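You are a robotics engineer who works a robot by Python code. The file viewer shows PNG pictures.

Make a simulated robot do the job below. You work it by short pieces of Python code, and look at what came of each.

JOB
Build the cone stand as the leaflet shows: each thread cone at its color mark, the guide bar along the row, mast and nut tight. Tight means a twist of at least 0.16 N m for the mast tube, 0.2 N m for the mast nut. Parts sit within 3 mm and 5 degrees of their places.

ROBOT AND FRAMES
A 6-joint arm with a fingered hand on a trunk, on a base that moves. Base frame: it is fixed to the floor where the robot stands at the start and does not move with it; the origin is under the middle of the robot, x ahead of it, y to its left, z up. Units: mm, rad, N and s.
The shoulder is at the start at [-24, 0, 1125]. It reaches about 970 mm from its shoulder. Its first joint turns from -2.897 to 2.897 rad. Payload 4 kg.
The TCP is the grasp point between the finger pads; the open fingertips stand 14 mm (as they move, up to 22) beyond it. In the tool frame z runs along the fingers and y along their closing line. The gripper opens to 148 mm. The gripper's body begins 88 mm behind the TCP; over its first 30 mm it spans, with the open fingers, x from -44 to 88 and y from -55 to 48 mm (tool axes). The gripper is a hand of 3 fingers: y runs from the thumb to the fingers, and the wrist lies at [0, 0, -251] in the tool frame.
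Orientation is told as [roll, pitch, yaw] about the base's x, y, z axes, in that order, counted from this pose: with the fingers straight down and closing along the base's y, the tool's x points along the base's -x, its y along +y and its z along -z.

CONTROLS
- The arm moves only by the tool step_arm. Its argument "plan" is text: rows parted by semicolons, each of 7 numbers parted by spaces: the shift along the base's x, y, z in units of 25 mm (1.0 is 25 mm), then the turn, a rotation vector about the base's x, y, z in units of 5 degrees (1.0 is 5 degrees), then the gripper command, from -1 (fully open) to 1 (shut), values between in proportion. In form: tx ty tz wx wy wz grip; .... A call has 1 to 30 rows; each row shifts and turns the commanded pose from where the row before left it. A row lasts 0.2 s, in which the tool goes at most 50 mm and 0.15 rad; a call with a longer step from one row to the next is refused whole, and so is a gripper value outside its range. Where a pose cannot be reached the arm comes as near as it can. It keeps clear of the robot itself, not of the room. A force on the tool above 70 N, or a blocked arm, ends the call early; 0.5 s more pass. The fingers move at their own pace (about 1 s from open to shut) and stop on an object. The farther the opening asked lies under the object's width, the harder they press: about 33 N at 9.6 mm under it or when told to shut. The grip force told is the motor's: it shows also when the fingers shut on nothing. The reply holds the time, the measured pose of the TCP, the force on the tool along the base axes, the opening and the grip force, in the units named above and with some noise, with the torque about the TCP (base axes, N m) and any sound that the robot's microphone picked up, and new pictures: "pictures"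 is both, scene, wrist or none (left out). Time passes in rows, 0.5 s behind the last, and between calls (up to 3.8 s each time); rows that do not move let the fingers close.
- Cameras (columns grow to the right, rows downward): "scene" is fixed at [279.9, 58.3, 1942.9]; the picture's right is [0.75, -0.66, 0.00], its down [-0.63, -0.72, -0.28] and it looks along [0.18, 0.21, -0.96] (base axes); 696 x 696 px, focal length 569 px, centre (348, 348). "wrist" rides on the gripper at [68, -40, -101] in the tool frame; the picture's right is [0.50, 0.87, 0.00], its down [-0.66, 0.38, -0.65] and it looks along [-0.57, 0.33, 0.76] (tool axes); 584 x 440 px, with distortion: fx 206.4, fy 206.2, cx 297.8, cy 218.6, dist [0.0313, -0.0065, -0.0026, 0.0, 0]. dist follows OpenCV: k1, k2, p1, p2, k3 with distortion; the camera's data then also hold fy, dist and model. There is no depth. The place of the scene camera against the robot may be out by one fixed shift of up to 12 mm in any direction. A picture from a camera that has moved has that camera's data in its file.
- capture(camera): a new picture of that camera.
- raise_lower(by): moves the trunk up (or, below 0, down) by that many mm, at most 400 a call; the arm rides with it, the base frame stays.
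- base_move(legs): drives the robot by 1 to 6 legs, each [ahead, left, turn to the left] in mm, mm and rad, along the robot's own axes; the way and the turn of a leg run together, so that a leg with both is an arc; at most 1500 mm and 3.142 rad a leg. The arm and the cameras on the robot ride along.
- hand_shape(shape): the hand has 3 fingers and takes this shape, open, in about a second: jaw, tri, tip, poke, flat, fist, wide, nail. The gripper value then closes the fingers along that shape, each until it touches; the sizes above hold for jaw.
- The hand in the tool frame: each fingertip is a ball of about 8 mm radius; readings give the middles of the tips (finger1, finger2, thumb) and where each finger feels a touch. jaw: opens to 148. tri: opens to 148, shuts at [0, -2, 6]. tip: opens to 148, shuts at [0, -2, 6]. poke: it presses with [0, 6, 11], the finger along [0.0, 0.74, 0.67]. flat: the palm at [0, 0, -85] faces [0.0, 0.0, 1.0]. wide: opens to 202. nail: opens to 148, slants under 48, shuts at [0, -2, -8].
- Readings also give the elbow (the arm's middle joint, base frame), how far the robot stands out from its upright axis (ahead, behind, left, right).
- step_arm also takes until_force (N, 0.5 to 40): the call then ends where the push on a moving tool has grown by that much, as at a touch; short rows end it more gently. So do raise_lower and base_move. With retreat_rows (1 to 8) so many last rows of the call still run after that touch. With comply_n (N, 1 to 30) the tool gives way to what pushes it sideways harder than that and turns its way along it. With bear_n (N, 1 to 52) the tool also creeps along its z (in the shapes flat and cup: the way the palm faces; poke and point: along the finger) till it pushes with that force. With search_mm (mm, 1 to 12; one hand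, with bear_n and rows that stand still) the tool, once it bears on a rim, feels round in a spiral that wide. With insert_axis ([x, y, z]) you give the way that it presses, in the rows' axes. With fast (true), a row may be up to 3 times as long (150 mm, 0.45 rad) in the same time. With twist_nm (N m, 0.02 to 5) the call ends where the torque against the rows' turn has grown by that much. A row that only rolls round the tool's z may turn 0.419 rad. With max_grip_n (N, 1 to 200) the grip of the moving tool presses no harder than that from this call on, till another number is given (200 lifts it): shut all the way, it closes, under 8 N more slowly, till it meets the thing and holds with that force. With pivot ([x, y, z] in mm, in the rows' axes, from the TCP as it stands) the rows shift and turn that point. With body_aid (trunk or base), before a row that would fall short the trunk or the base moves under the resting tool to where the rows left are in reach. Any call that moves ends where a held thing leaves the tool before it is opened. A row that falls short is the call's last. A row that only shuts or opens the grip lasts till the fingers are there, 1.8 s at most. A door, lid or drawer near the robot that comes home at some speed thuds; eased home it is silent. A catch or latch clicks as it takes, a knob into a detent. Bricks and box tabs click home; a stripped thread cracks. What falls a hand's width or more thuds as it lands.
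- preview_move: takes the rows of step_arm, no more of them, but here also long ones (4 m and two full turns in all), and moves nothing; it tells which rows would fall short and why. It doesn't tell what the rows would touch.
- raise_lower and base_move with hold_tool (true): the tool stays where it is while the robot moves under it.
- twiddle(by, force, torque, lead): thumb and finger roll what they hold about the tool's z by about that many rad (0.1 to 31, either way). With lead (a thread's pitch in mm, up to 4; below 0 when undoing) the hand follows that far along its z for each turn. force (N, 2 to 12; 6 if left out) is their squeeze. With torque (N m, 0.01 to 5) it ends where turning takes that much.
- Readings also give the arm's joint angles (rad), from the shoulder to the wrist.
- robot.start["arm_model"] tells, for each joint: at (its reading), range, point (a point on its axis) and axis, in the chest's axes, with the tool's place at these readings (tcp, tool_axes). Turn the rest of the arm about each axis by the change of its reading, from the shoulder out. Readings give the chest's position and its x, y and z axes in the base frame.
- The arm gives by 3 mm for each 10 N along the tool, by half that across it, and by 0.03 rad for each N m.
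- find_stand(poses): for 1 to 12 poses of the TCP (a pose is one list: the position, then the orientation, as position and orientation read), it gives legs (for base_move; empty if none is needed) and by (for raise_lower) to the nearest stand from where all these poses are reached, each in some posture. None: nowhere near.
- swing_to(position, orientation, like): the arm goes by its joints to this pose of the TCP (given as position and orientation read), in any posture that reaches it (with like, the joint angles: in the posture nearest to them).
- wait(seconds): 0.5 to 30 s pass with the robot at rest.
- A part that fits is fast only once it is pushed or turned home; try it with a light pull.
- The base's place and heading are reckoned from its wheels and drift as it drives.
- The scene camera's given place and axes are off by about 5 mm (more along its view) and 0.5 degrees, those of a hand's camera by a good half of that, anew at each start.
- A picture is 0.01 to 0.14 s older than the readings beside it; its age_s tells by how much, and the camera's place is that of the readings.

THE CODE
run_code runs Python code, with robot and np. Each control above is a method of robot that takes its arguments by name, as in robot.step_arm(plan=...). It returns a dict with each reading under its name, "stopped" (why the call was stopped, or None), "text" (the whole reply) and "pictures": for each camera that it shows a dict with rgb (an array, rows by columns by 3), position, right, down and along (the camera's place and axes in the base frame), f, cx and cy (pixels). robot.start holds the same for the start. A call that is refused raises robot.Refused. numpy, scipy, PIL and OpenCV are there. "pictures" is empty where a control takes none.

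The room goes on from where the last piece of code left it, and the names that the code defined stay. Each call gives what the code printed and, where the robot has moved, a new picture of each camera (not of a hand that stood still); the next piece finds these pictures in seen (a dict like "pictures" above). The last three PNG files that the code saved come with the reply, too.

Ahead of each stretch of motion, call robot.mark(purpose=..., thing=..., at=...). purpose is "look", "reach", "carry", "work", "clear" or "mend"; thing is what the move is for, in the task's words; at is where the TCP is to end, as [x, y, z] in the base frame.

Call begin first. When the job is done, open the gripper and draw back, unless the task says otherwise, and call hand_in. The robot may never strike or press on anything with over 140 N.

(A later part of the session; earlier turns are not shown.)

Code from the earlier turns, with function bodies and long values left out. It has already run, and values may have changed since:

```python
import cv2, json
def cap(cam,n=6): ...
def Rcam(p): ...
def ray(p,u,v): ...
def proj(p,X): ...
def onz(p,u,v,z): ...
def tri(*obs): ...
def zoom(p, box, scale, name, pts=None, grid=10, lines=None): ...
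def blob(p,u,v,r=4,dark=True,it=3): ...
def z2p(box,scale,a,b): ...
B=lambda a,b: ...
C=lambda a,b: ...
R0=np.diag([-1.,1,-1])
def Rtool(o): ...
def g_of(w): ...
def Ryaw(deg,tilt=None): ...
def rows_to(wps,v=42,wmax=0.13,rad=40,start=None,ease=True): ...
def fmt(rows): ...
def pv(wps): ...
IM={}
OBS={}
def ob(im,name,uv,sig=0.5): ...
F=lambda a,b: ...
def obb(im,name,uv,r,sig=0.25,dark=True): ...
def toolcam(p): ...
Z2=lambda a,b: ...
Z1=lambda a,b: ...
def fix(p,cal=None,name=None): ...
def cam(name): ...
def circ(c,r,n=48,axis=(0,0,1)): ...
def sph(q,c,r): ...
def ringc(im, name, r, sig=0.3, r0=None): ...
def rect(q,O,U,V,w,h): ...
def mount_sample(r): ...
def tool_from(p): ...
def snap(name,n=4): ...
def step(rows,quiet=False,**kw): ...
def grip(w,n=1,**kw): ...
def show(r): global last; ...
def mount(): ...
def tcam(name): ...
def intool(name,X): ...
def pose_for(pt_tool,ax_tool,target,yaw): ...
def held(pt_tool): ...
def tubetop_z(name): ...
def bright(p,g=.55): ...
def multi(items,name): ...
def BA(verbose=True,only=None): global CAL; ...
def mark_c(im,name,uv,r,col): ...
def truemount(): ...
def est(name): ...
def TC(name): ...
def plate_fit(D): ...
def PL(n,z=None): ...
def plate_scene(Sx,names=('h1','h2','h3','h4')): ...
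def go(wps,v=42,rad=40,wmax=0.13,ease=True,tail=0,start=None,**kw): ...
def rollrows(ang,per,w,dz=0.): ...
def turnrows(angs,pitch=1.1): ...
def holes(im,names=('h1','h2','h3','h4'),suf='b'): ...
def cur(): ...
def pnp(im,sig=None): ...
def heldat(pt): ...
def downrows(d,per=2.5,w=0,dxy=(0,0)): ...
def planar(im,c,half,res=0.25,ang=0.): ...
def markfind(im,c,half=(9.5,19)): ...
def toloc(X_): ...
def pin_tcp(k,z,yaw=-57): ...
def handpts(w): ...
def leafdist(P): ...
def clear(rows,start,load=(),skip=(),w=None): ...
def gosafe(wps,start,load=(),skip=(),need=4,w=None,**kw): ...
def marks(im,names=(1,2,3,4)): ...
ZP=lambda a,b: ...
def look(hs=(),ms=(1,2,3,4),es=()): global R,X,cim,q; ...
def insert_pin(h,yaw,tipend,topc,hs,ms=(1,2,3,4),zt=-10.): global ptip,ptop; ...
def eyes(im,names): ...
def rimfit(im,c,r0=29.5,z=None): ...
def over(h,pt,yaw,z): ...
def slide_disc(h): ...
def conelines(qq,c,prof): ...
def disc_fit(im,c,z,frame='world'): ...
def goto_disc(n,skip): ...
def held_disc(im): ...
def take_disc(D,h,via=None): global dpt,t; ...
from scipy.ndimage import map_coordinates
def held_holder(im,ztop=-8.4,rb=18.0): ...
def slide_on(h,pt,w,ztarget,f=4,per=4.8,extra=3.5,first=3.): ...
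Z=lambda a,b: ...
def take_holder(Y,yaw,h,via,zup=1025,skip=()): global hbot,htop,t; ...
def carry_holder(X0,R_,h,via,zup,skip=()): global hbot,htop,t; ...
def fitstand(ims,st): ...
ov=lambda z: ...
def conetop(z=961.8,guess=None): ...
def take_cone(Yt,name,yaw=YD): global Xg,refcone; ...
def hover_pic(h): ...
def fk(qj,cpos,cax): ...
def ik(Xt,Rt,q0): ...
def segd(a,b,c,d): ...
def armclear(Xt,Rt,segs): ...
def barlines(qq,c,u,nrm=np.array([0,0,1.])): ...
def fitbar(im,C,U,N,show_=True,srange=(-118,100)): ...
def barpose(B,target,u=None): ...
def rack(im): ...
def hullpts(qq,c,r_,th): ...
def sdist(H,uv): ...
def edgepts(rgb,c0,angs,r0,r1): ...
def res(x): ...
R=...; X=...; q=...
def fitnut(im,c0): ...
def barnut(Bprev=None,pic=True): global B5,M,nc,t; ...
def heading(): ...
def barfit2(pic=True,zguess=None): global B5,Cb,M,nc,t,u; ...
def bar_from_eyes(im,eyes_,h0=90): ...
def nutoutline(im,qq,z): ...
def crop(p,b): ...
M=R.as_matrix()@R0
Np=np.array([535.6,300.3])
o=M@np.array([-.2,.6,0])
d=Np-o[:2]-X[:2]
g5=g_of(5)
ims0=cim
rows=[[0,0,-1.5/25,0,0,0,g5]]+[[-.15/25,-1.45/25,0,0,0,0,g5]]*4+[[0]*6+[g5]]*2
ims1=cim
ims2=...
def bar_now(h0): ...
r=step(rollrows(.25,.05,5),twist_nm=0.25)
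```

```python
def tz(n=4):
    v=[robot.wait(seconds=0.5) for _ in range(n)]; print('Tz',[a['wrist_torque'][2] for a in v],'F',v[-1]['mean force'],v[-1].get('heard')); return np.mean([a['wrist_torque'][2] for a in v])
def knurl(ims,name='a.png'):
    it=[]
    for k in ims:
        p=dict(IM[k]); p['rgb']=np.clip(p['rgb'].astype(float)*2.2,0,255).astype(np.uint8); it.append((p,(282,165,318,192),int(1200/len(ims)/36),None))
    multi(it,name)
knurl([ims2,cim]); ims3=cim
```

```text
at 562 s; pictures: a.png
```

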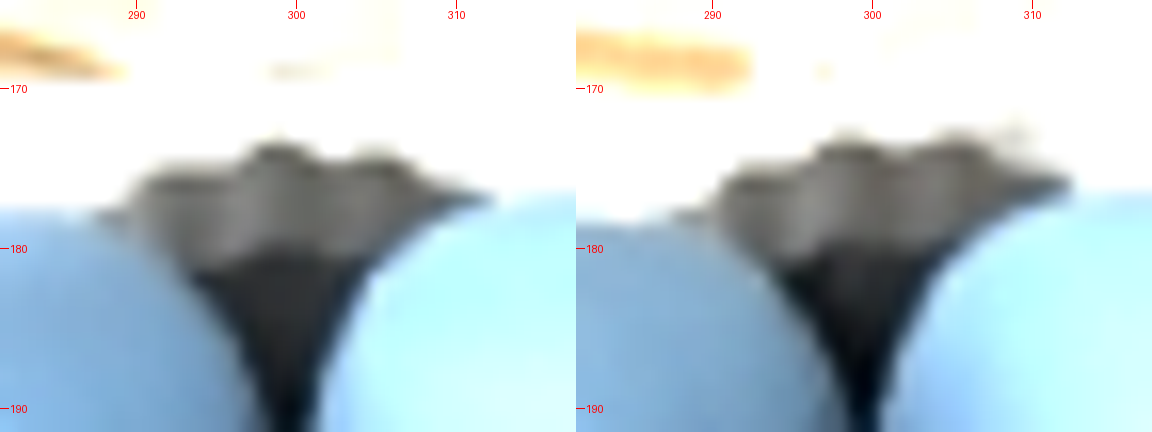

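```python
r=step(rollrows(.8,.05,5),twist_nm=0.15); print(r['fingertips'])
look(); hb=bar_now(105); ims4=cim; knurl([ims3,cim])
```

```text
t 566.1 pos [534.8, 295.2, 1178.4] ori [0.016, -0.006, -1.116] F [0.1, -0.2, 25.5] T [0.01, -0.06, 0.04] w 4.8 ff 0.0 stopped: None
  extra: {'touch': [[7.8, 1.4, 15.3], [-7.6, 1.9, 14.8], [1.1, -12.0, 15.1]]}
[[7.6, 5.1, 5.6], [-8.0, 5.6, 5.7], [0.0, -11.4, 5.8]]
w132 tcp [533.79, 293.38, 1180.0] [0.0132, -0.0055, -1.1177]
  m3 [-0.27, -0.93]  m4 [-0.2, -0.32]
w132 corr [ 0.2  0.5  0.1  0.4 -0.1  0. ] res 0.6 tcp [534.65, 294.49, 1179.87] [0.0134, -0.0052, -1.1177]
bar heading 112.41 centre [534.8, 295.4, 1153.4] score 64.0
at 566 s; pictures: scene, wrist, a.png
```

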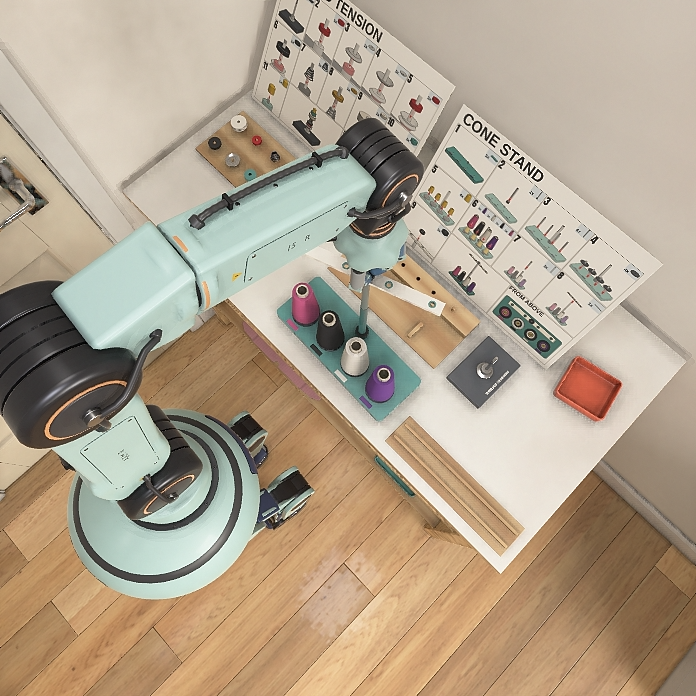

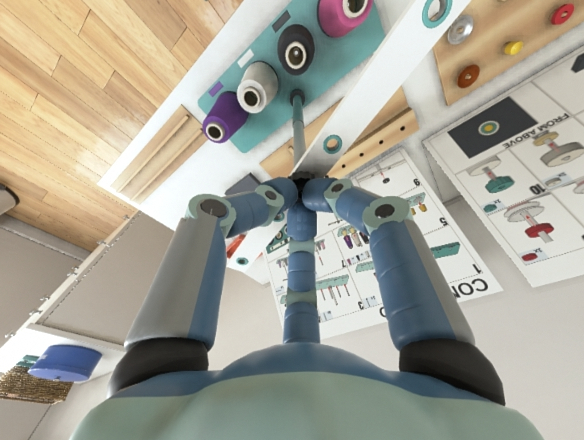

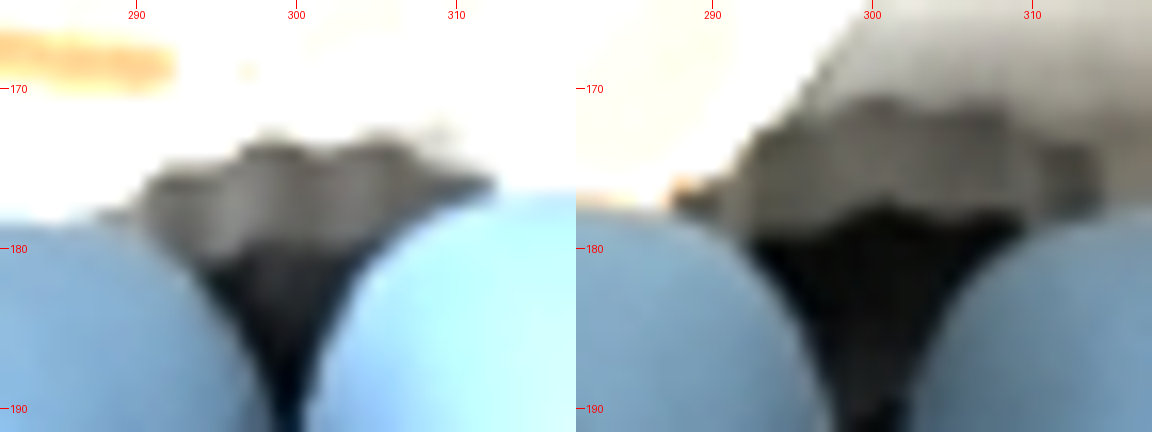

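```python
rows=turnrows([.05]+[.1]*15,pitch=1.0)
for rw in rows: rw[6]=g5
r=step(rows,twist_nm=0.1); print(r['fingertips'],r['joint angles'])
look(); hb=bar_now(105); ims5=cim
zoom(IM[cim],(260,150,340,230),10,'a.png',grid=10)
```

```text
t 570.5 pos [536.8, 294.5, 1179.1] ori [0.017, 0.006, -2.344] F [0.2, -0.3, -0.3] T [0.0, -0.03, 0.0] w 3.9 ff 0.1 stopped: stopped in row 14: the torque grew by the amount asked; the commanded pose is now the measured one
  extra: {'stopped in row 14': 'the torque grew by the amount asked; the commanded pose is now the measured one'}
[[17.5, 11.9, 10.2], [-22.9, -7.7, 6.3], [0.9, -0.4, 1.0]] [0.01, -0.058, 0.0, 1.794, -0.007, 1.255, 0.77]
w133 tcp [535.57, 293.36, 1180.48] [0.0179, 0.0051, -2.3437]

bar heading 98.54 centre [534.8, 293.6, 1153.1] score 33.0
at 571 s; pictures: scene, wrist, a.png
```

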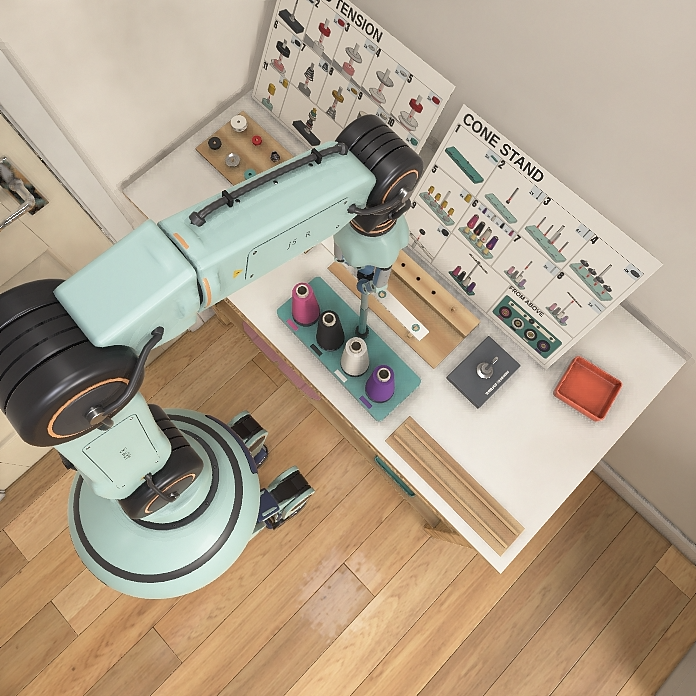

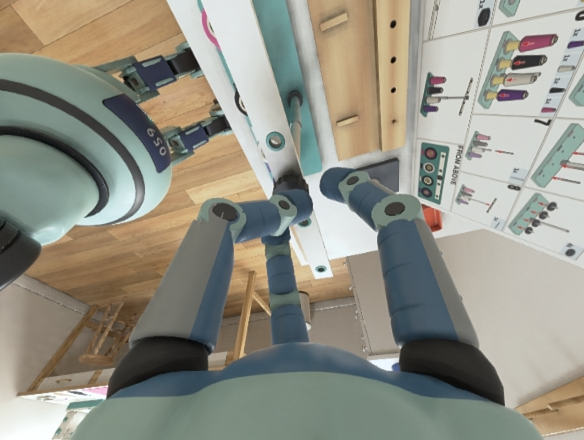

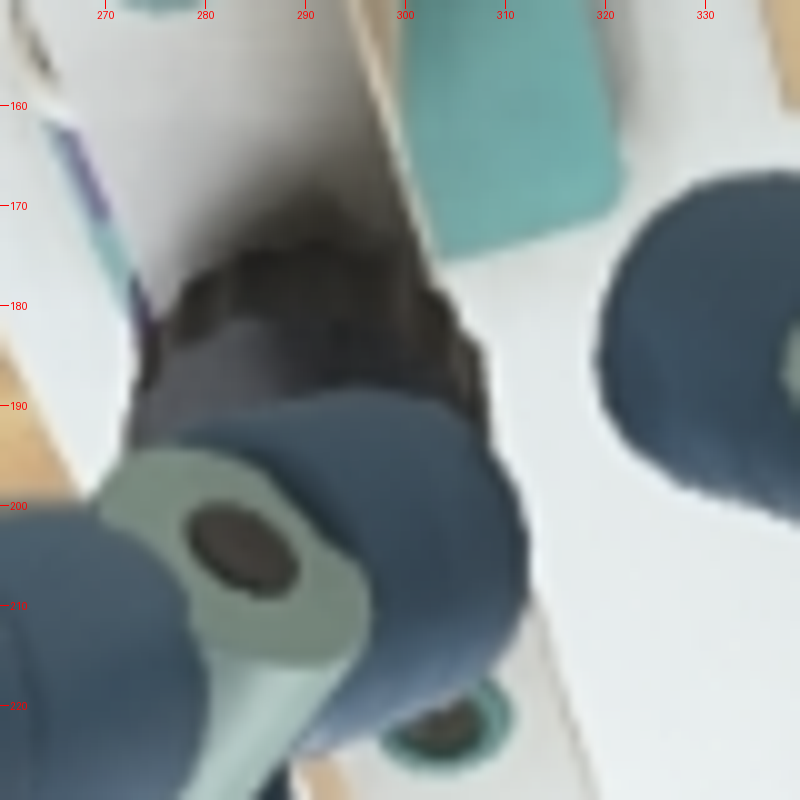

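```python
robot.mark(purpose='mend',thing='mast nut',at=[530,294,1194])
Rn=Ryaw(-100); w_=np.degrees((Rn*R.inv()).as_rotvec())/5
r=step([[0,0,9/25,0,0,0,g_of(22)],[0,0,5/25,0,0,0,g_of(30)]]+[list(np.array([-5,1,-2])/25/5)+list(w_/5)+[g_of(36)]]*5); print(r['fingertips'],r['joint angles'])
look(); rack(cim)
if any(k[0]==cim for k in OBS): X,R=pnp(cim); q=cam(cim)
t=TC(cim); M=R.as_matrix()@R0; hb=bar_now(95)
zoom(IM[cim],(220,80,380,280),5,'a.png',grid=20,lines=[proj(q,circ(PL('stud',z),r_)) for z,r_ in((1020.3,7),(1166.1,12.7))])
ps5=cap('scene',12); qs=fix(ps5)
zoom(ps5,(315,225,435,345),7,'b.png',lines=[proj(qs,np.array([PL('stud',884),PL('stud',1166)]))])
```

```text
t 572.4 pos [532.2, 295.3, 1191.0] ori [0.003, 0.0, -1.743] F [0.8, -0.4, 1.2] T [0.0, -0.02, 0.01] w 35.7 ff 0.2 stopped: None
[[22.2, 12.8, 5.4], [-22.5, 12.6, 6.3], [-0.1, -26.1, 6.0]] [0.014, -0.068, 0.0, 1.775, 0.003, 1.299, 0.162]
w134 tcp [529.96, 294.18, 1192.67] [0.0033, 0.0023, -1.7444]
  m3 [0.52, -0.16]  m4 [0.89, 0.46]
w134 corr [-0.4  0.   0.2 -0.1  0.4 -0.2] res 0.5 tcp [530.2, 294.78, 1192.64] [0.0029, 0.0021, -1.7446]
w134 corr [-0.7  0.  -0.4 -0.1  1.   1. ] res 0.9 tcp [529.94, 294.8, 1192.04] [0.0023, 0.002, -1.7434]
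bar heading 91.7 centre [532.9, 295.5, 1153.9] score 68.0
at 572 s; pictures: scene, wrist, a.png, b.png
```

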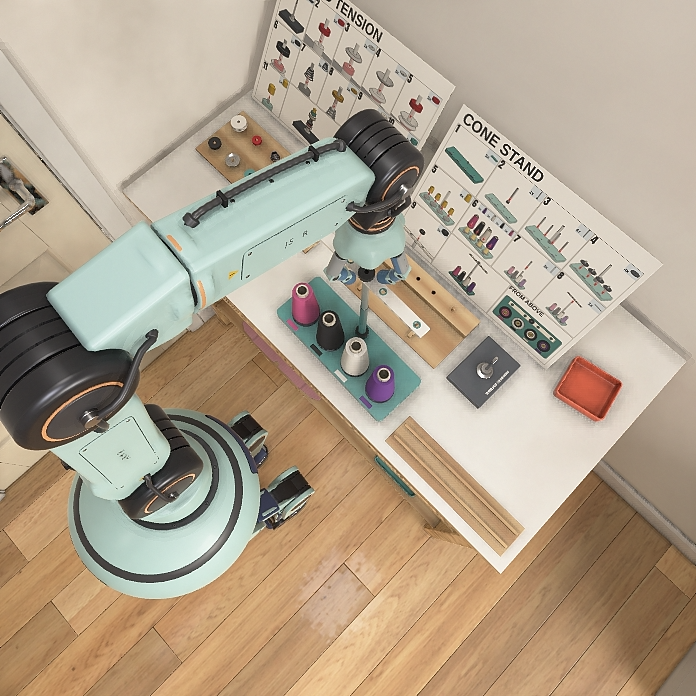

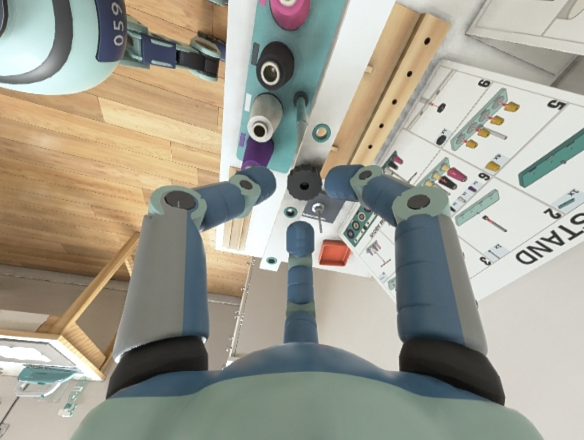

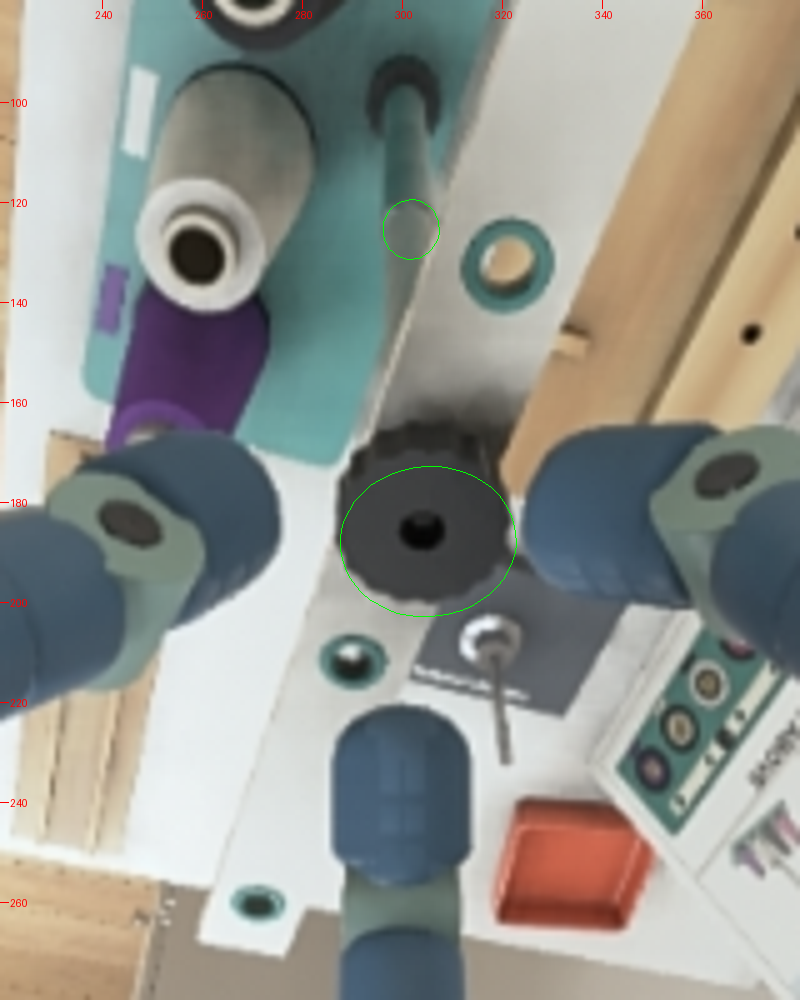

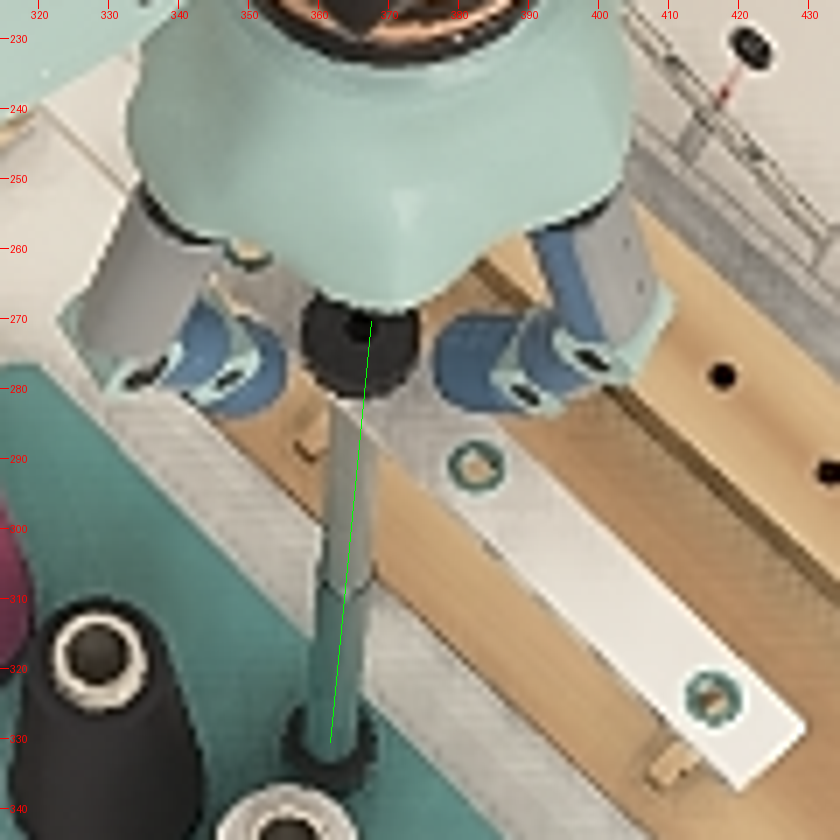

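```python
uvw=blob(IM[cim],304,185.6,r=7.5,it=5); uvs=blob(ps5,365.9,271.5,r=4,it=5); Nw=onz(q,*uvw,1166.3); print(tri((q,*uvw),(qs,*uvs)),Nw)
robot.mark(purpose='work',thing='mast nut',at=[534,294,1172])
Xg=np.r_[Nw[:2]-(M@np.array([0,0.,0]))[:2],1172.6]
r=go([(Xg,R,36)],start=(X,R),v=8)
look(); rack(cim); X,R=pnp(cim); q=cam(cim); t=TC(cim); M=R.as_matrix()@R0
nc=onz(t,*blob(IM[cim],300,203,r=8.5,it=5),X[2]-1166.3); print(nc,heldat(nc))
```

```text
(array([ 533.1,  295.1, 1164.3]), [0.3, 0.3]) [ 532.9  296.2 1166.3]
t 573.7 pos [534.4, 296.3, 1170.6] ori [0.003, 0.0, -1.745] F [-0.4, -1.0, 0.5] T [0.02, -0.01, -0.03] w 35.7 ff 0.1 stopped: None
w135 tcp [533.51, 295.26, 1171.14] [0.0012, 0.0001, -1.7458]
  m3 [0.97, -0.81]  m4 [1.42, -0.16]
w135 corr [-0.7  0.4  0.1  0.3  0.7 -0.4] res 0.7 tcp [533.37, 296.3, 1171.01] [0.0005, 0.0003, -1.7461]
w135 corr [-0.7  0.9  1.3  0.6  0.4  0.2] res 0.8 tcp [533.49, 296.8, 1172.18] [0.0007, 0.0007, -1.7455]
[ 0.3 -0.3  5.9] [ 533.3  297.1 1166.3]
at 574 s; pictures: scene, wrist
```

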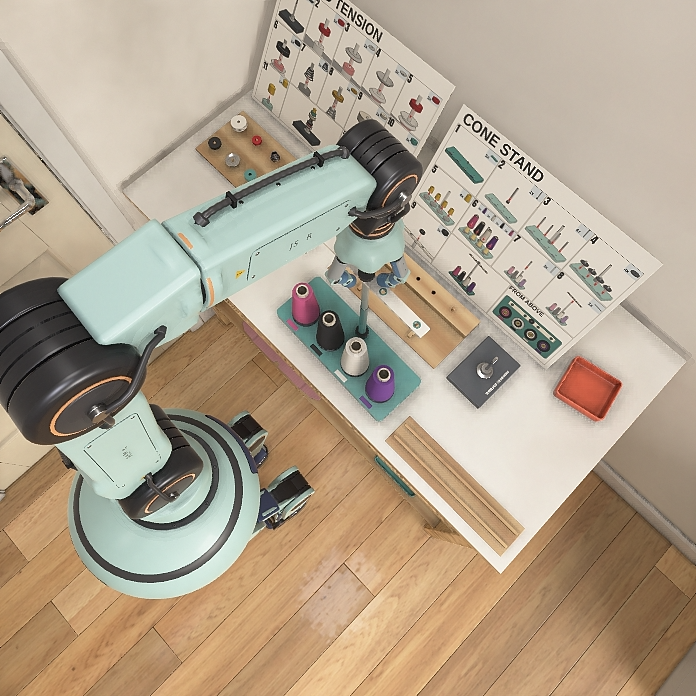

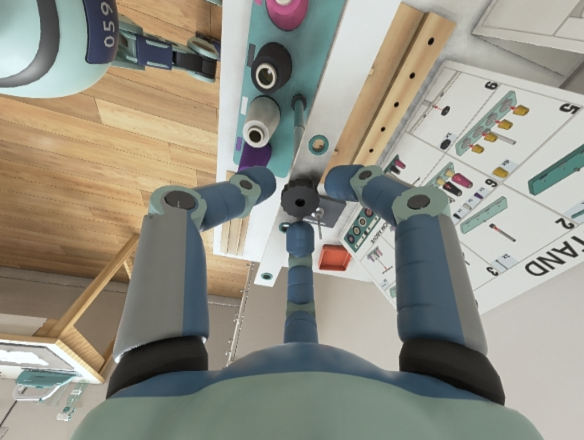

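```python
r=step([[0,0,1.2/25,0,0,0,g_of(32)],[0,0,0,0,0,0,1]],max_grip_n=14); print(r['fingertips'])
ft=np.array(r['fingertips']); rad_=np.hypot(ft[:,0],ft[:,1]); print(rad_)
if not(r.get('touch') and all(a is not None for a in r['touch']) and rad_.min()>14 and rad_.max()<21.5): raise RuntimeError('grasp')
look(); imt0=cim
r=step([[.7/25,-1.5/25,-1/25,0,0,0,1]]+downrows(8,1.0,0),until_force=20); print(r['fingertips'])
look(); imt1=cim
multi([(IM[k],(255,150,345,260),6,None) for k in(imt0,imt1)],'a.png')
```

```text
t 575.0 pos [533.7, 297.9, 1172.8] ori [0.003, 0.0, -1.745] F [0.0, 0.4, 3.5] T [-0.01, -0.01, -0.04] w 21.7 ff 7.7 stopped: None
  extra: {'touch': [[11.2, 5.8, 9.0], [-11.3, 7.3, 7.9], [0.1, -12.8, 9.2]]}
[[13.3, 8.0, 5.4], [-15.5, 9.3, 5.1], [-0.3, -17.3, 5.2]]
[15.5 18.1 17.3]
w136 tcp [533.11, 295.04, 1174.19] [0.0036, 0.0023, -1.7454]
  m3 [0.82, -1.28]  m4 [1.3, -0.73]
w136 corr [-0.7  0.7 -0.   0.6  0.6 -0.4] res 0.6 tcp [533.05, 296.39, 1173.92] [0.0029, 0.0027, -1.7458]
t 577.2 pos [534.2, 295.1, 1174.3] ori [0.007, 0.006, -1.747] F [0.7, 0.5, 2.9] T [0.04, 0.03, 0.0] w 19.7 ff 13.6 stopped: stopped in row 9: the force on the tool changed by as much as was asked; the commanded pose now lies on the row's line, as far along as the tool got
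  extra: {'touch': [[11.3, 2.9, 12.0], [-9.7, 5.9, 12.4], [-2.6, -14.5, 11.7]], 'stopped in row 9': "the force on the tool changed by as much as was asked; the commanded pose now lies on the row's line, as far along as the tool got"}
[[12.6, 5.7, 3.5], [-10.6, 6.3, 4.4], [-0.2, -14.0, 3.9]]
w137 tcp [534.06, 293.53, 1176.36] [0.0055, 0.0038, -1.7463]
  m3 [0.09, -2.52]  m4 [0.41, -1.8]
w137 corr [-0.2  1.4 -0.2  1.1  0.1 -0.3] res 0.9 tcp [534.54, 295.69, 1175.89] [0.0051, 0.0049, -1.7466]
at 577 s; pictures: scene, wrist, a.png
```

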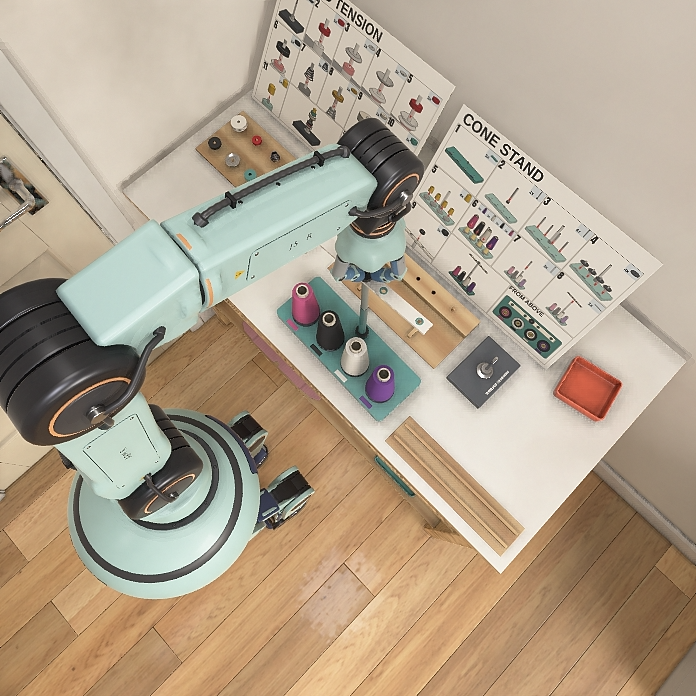

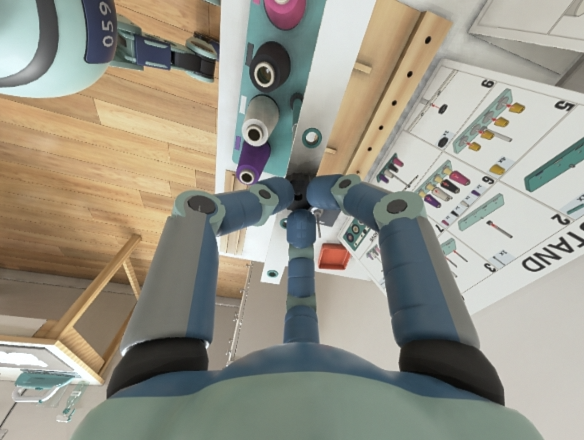

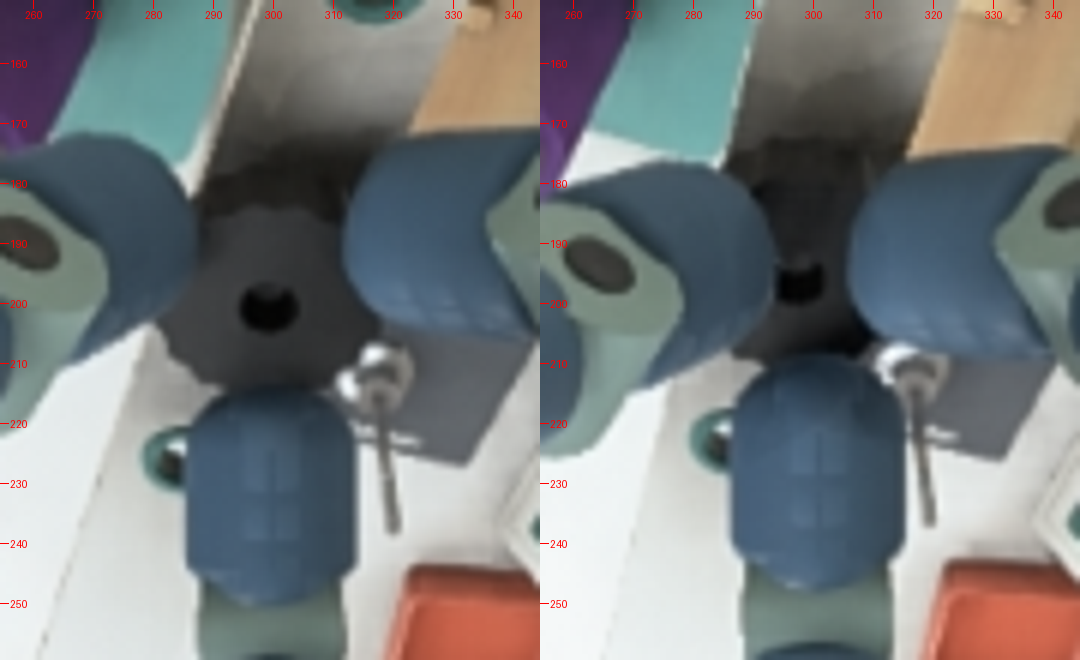

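```python
r=step(downrows(8,1.6,0)+[[0]*6+[1]]*2); print(r['fingertips'])
look(); imt2=cim; hb=bar_now(96)
multi([(IM[k],(255,150,345,260),6,None) for k in(imt1,imt2)],'a.png')
```

```text
t 578.6 pos [533.8, 294.8, 1174.0] ori [-0.001, 0.006, -1.748] F [0.0, 0.9, 19.5] T [0.05, 0.05, -0.03] w 19.8 ff 13.9 stopped: None
  extra: {'mean force': [0.6, 0.03, 20.38], 'touch': [[12.1, 2.8, 12.3], [-9.6, 5.1, 12.1], [-1.7, -14.2, 12.5]]}
[[12.6, 5.7, 3.5], [-10.6, 6.3, 4.4], [-0.2, -14.0, 3.9]]
w138 tcp [533.68, 294.57, 1176.18] [-0.0003, 0.0046, -1.748]
  m3 [0.71, -0.57]  m4 [1.25, -0.24]
w138 corr [-0.6  0.3  0.   0.2  0.5 -0.4] res 0.7 tcp [533.7, 295.49, 1175.98] [-0.0008, 0.0047, -1.7484]
bar heading 95.94 centre [531.5, 296.3, 1154.1] score 58.0
at 579 s; pictures: scene, wrist, a.png
```

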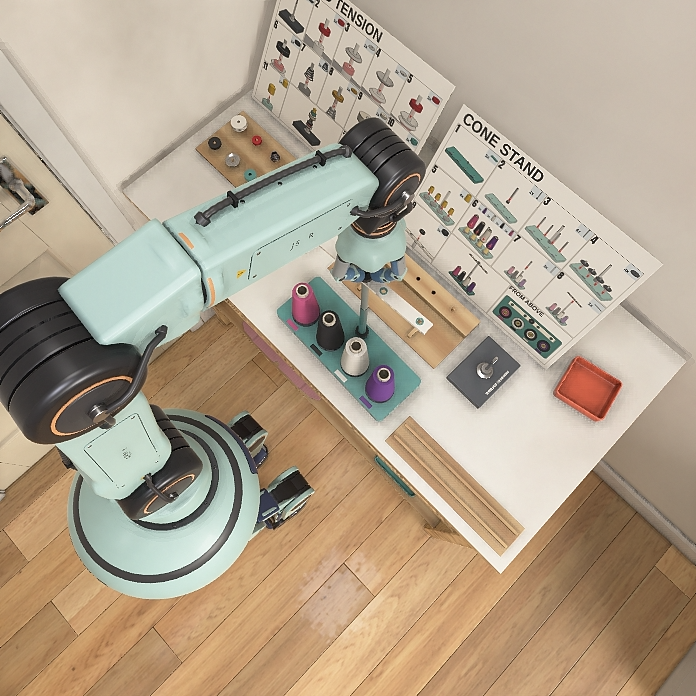

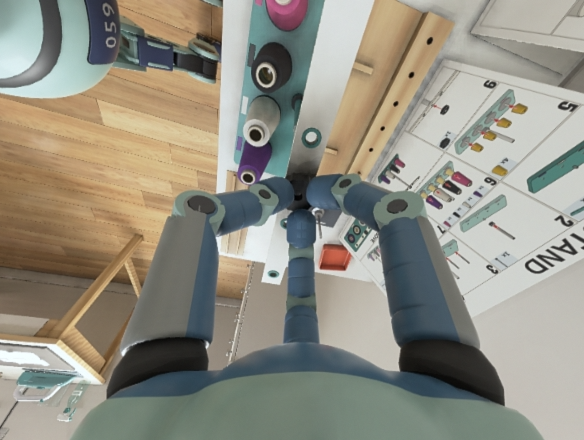

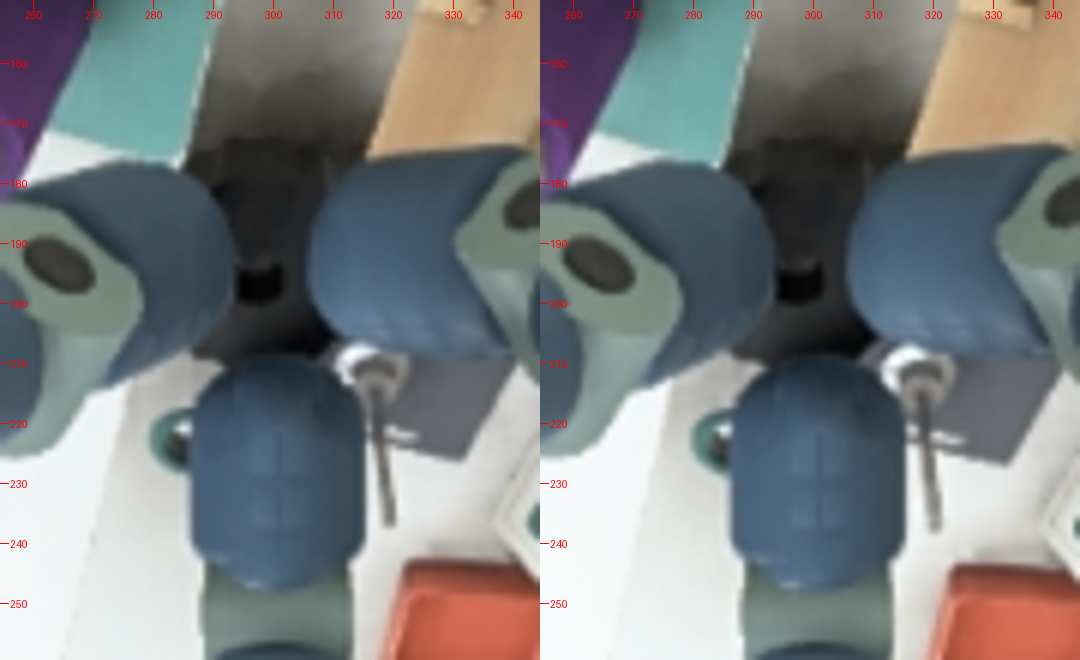

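```python
c=look(); print(X, R.as_euler('xyz',degrees=True))
h=bar_now(96)
r=robot.wait(seconds=0.5); print(r['text'])
from PIL import Image
Image.fromarray(IM[cim]['rgb']).resize((1168,880),Image.LANCZOS).save('w.png')
p=robot.capture(camera='scene')['pictures']['scene']
Image.fromarray(p['rgb'][150:450,230:530]).resize((1050,1050),Image.LANCZOS).save('s.png')
```

```text
w139 tcp [533.68, 294.57, 1176.18] [-0.0003, 0.0046, -1.748]
  m3 [0.71, -0.53]  m4 [1.27, -0.24]
w139 corr [-0.6  0.3  0.   0.2  0.5 -0.4] res 0.7 tcp [533.69, 295.47, 1175.98] [-0.0008, 0.0047, -1.7484]
[ 533.7  295.5 1176. ] [  -0.     0.3 -100.2]
bar heading 95.94 centre [531.5, 296.3, 1154.1] score 54.5
clock: 579.1
position: [533.8, 294.8, 1174.0]
orientation: [-0.002, 0.004, -1.749]
force: [-0.3, -1.2, 20.0]
mean force: [0.12, 0.38, 19.72]
wrist_torque: [0.05, 0.07, -0.03]
grip_width: 19.8
finger_force: 14.0
shape: tip
fingertips: [[12.6, 5.7, 3.5], [-10.6, 6.3, 4.4], [-0.2, -14.0, 3.9]]
touch: [[12.4, 3.0, 12.2], [-9.0, 5.4, 12.0], [-2.1, -14.1, 12.3]]
joint angles: [0.016, -0.045, 0.0, 1.796, 0.007, 1.26, 0.164]
elbow: [196.9, 298.8, 1494.7]
trunk travel left (down, up): [-275.0, 42.0]
robot x, y, heading: [152.2, 295.8, 0.004]
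stands out: [435.0, 278.0, 333.0, 260.0]
chest position: [93.5, 297.5, 1129.2]
chest axes: [[0.9913, 0.0046, -0.1314], [-0.0046, 1.0, 0.0], [0.1314, 0.0006, 0.9913]]
at 579 s; pictures: scene, wrist, w.png, s.png
```

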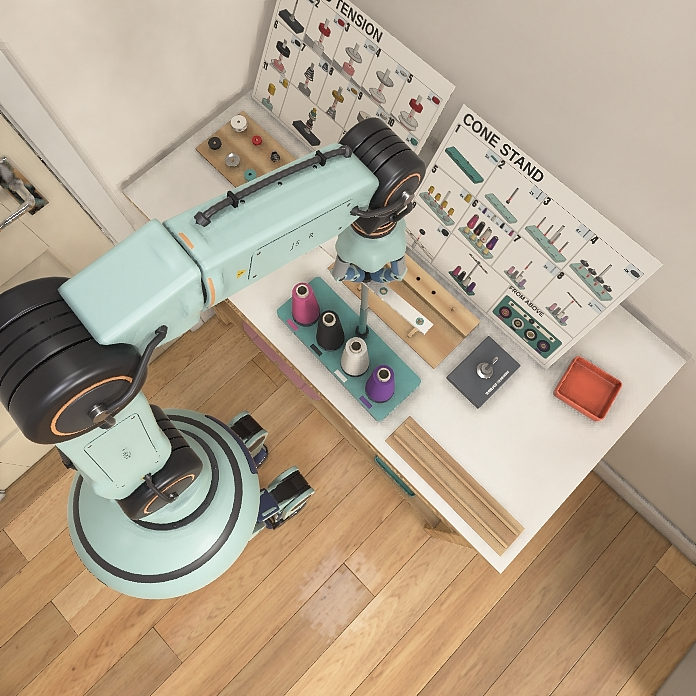

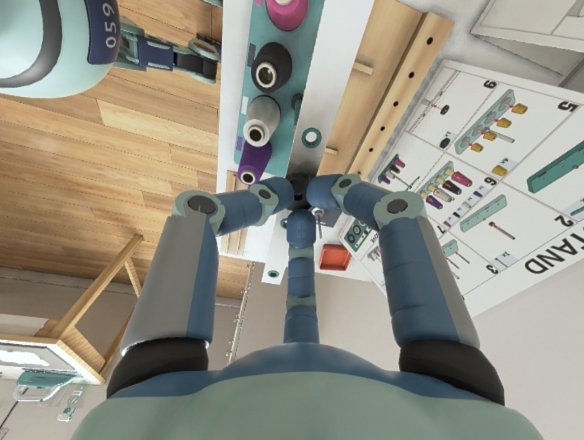

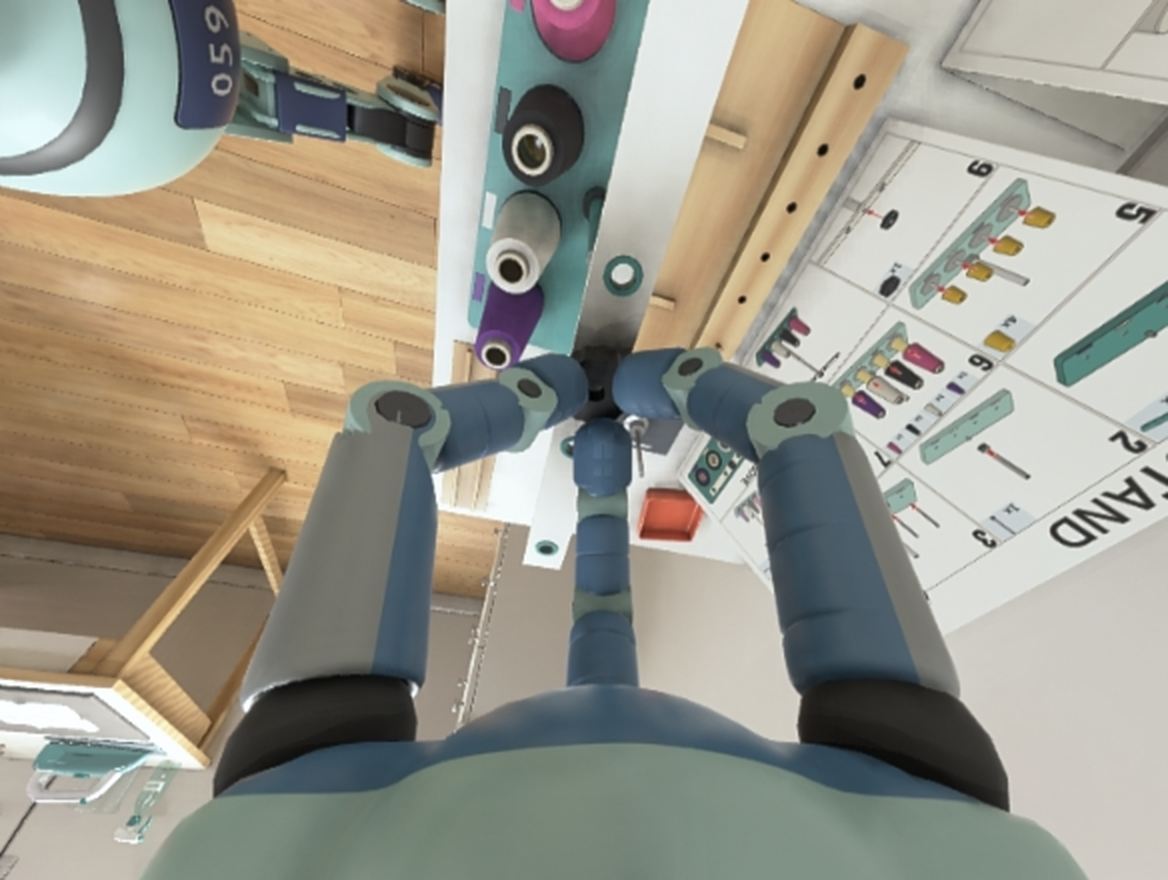

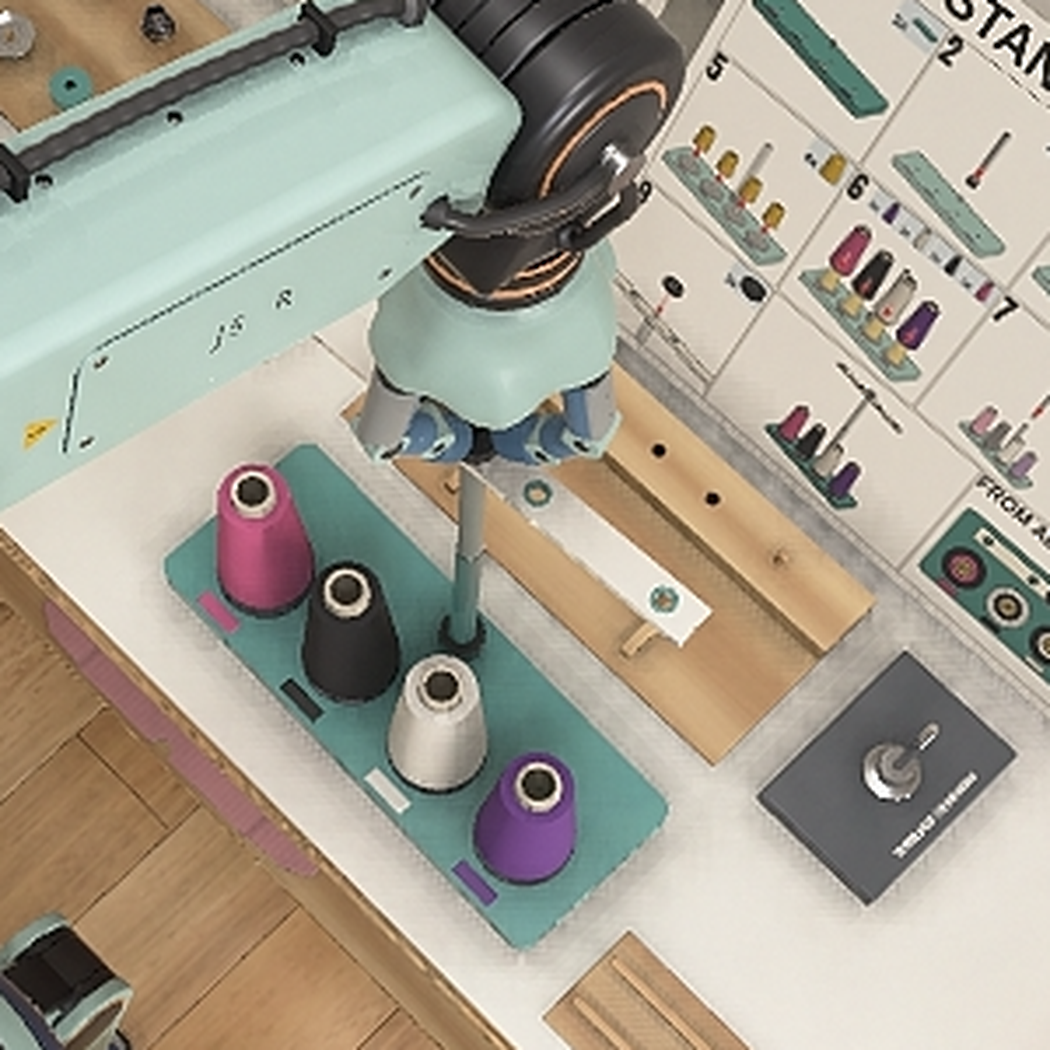

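```python
robot.mark(purpose='work',thing='mast nut',at=[533.8,294.8,1173.5])
k0=cim
r=step(downrows(4,1.0,0)+[[0]*6+[1]]*2)
print(r['fingertips'],r['touch'],r.get('mean force'))
look(); h=bar_now(96)
```

```text
t 580.6 pos [535.4, 294.8, 1175.0] ori [0.002, 0.006, -1.748] F [-0.3, -0.1, 30.2] T [0.07, 0.1, 0.0] w 20.8 ff 13.3 stopped: None
  extra: {'mean force': [0.39, 0.27, 29.47], 'touch': [[11.8, 4.1, 10.7], [-10.3, 6.2, 12.5], [-1.1, -14.2, 12.2]]}
[[12.0, 7.0, 4.6], [-11.3, 8.7, 3.4], [-0.2, -13.0, 4.4]] [[11.8, 4.1, 10.7], [-10.3, 6.2, 12.5], [-1.1, -14.2, 12.2]] [0.39, 0.27, 29.47]
w140 tcp [532.65, 293.65, 1175.49] [0.0011, 0.0067, -1.7481]
  m3 [-0.36, -1.03]  m4 [0.15, -0.14]
w140 corr [ 0.1  0.5  0.   0.3 -0.1 -0.1] res 0.7 tcp [533.44, 294.74, 1175.32] [0.0012, 0.007, -1.7482]
bar heading 96.16 centre [531.7, 295.3, 1153.3] score 57.2
at 581 s; pictures: scene, wrist
```

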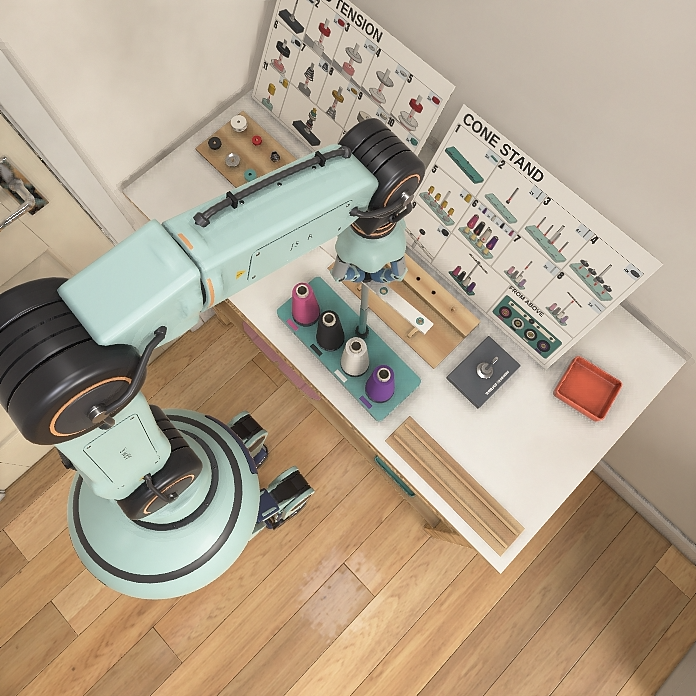

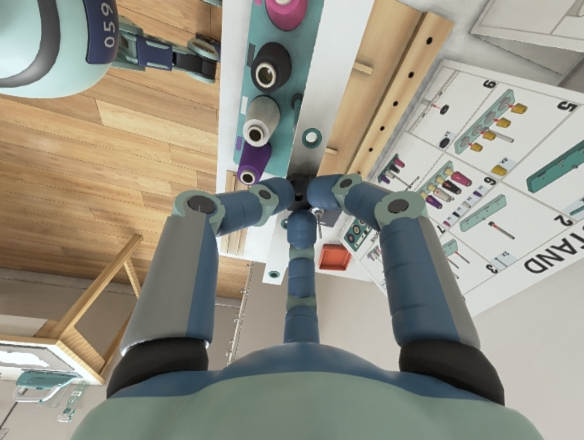

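```python
k0=cim
r=step(rollrows(0.2,0.05,0)+[[0]*6+[1]]*1,twist_nm=0.28)
print(r['fingertips'],r['touch'],r.get('heard'))
look(); h=bar_now(92); knurl([k0,cim])
tz(2)
```

```text
t 582.0 pos [535.4, 295.3, 1174.9] ori [0.005, 0.005, -1.939] F [1.1, 0.1, 29.4] T [0.06, 0.05, 0.14] w 21.3 ff 14.4 stopped: None
  extra: {'touch': [[11.5, 6.1, 11.2], [-9.9, 4.2, 12.5], [1.8, -13.9, 11.6]]}
[[13.2, 6.3, 4.4], [-11.3, 8.7, 3.4], [-0.3, -13.5, 2.5]] [[11.5, 6.1, 11.2], [-9.9, 4.2, 12.5], [1.8, -13.9, 11.6]] None
w141 tcp [533.22, 295.26, 1175.31] [0.0047, 0.007, -1.9391]
  m3 [-0.13, 0.42]
w141 corr [ 0.1 -0.2  0.1 -0.2 -0.1  0.1] res 0.1 tcp [534.03, 295.6, 1175.18] [0.0048, 0.0068, -1.939]
bar heading 89.44 centre [532.9, 296.8, 1153.8] score 51.1
Tz [0.08, 0.06] F [0.58, -0.14, 29.75] None
at 583 s; pictures: scene, wrist, a.png
```

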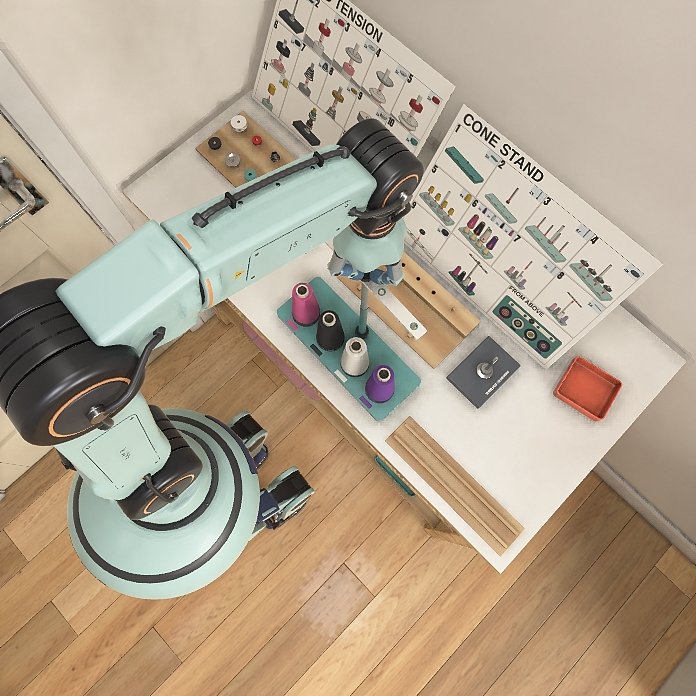

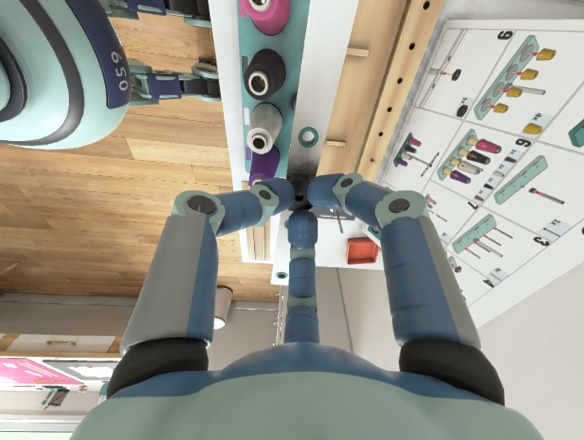

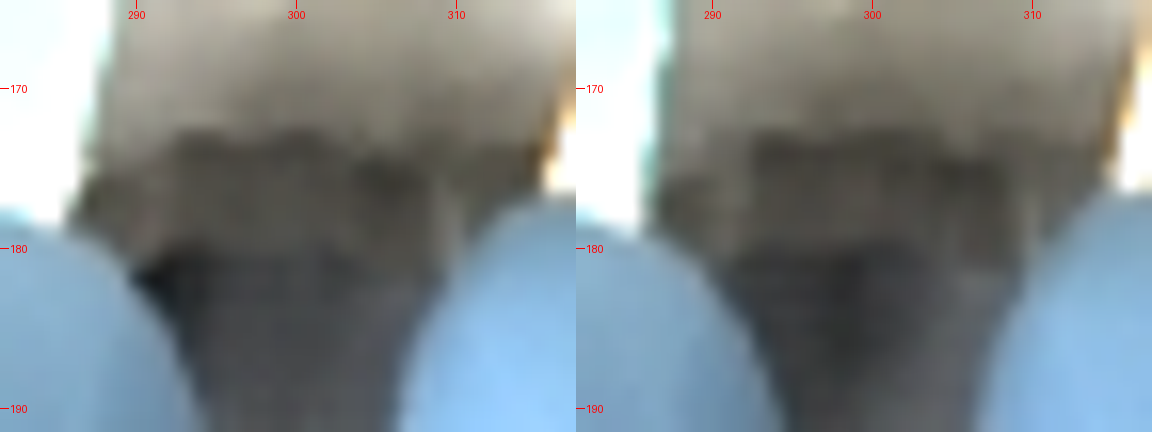

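```python
r=step(downrows(6,1.0,0)+[[0]*6+[1]]*2,max_grip_n=16)
print(r['fingertips'],r['touch'],r.get('mean force'))
look(); h=bar_now(89)
tz(2)
```

```text
t 584.7 pos [535.0, 294.3, 1174.6] ori [0.009, 0.009, -1.941] F [0.5, -1.4, 45.9] T [0.07, 0.07, 0.07] w 22.0 ff 16.3 stopped: None
  extra: {'mean force': [0.59, -0.28, 44.7], 'touch': [[11.4, 3.9, 11.1], [-10.8, 4.7, 11.3], [0.0, -14.4, 11.0]]}
[[13.5, 7.7, 2.6], [-11.3, 8.7, 3.4], [-0.3, -13.5, 2.5]] [[11.4, 3.9, 11.1], [-10.8, 4.7, 11.3], [0.0, -14.4, 11.0]] [0.59, -0.28, 44.7]
w142 tcp [533.22, 294.17, 1175.71] [0.0093, 0.0068, -1.9394]
  m3 [0.04, -0.64]
w142 corr [-0.1  0.4 -0.1  0.4  0.  -0.1] res 0.2 tcp [533.86, 295.16, 1175.39] [0.0091, 0.0071, -1.9395]
bar heading 88.62 centre [532.6, 295.9, 1153.3] score 50.7
Tz [0.03, 0.05] F [0.62, 0.18, 44.5] None
at 586 s; pictures: scene, wrist
```

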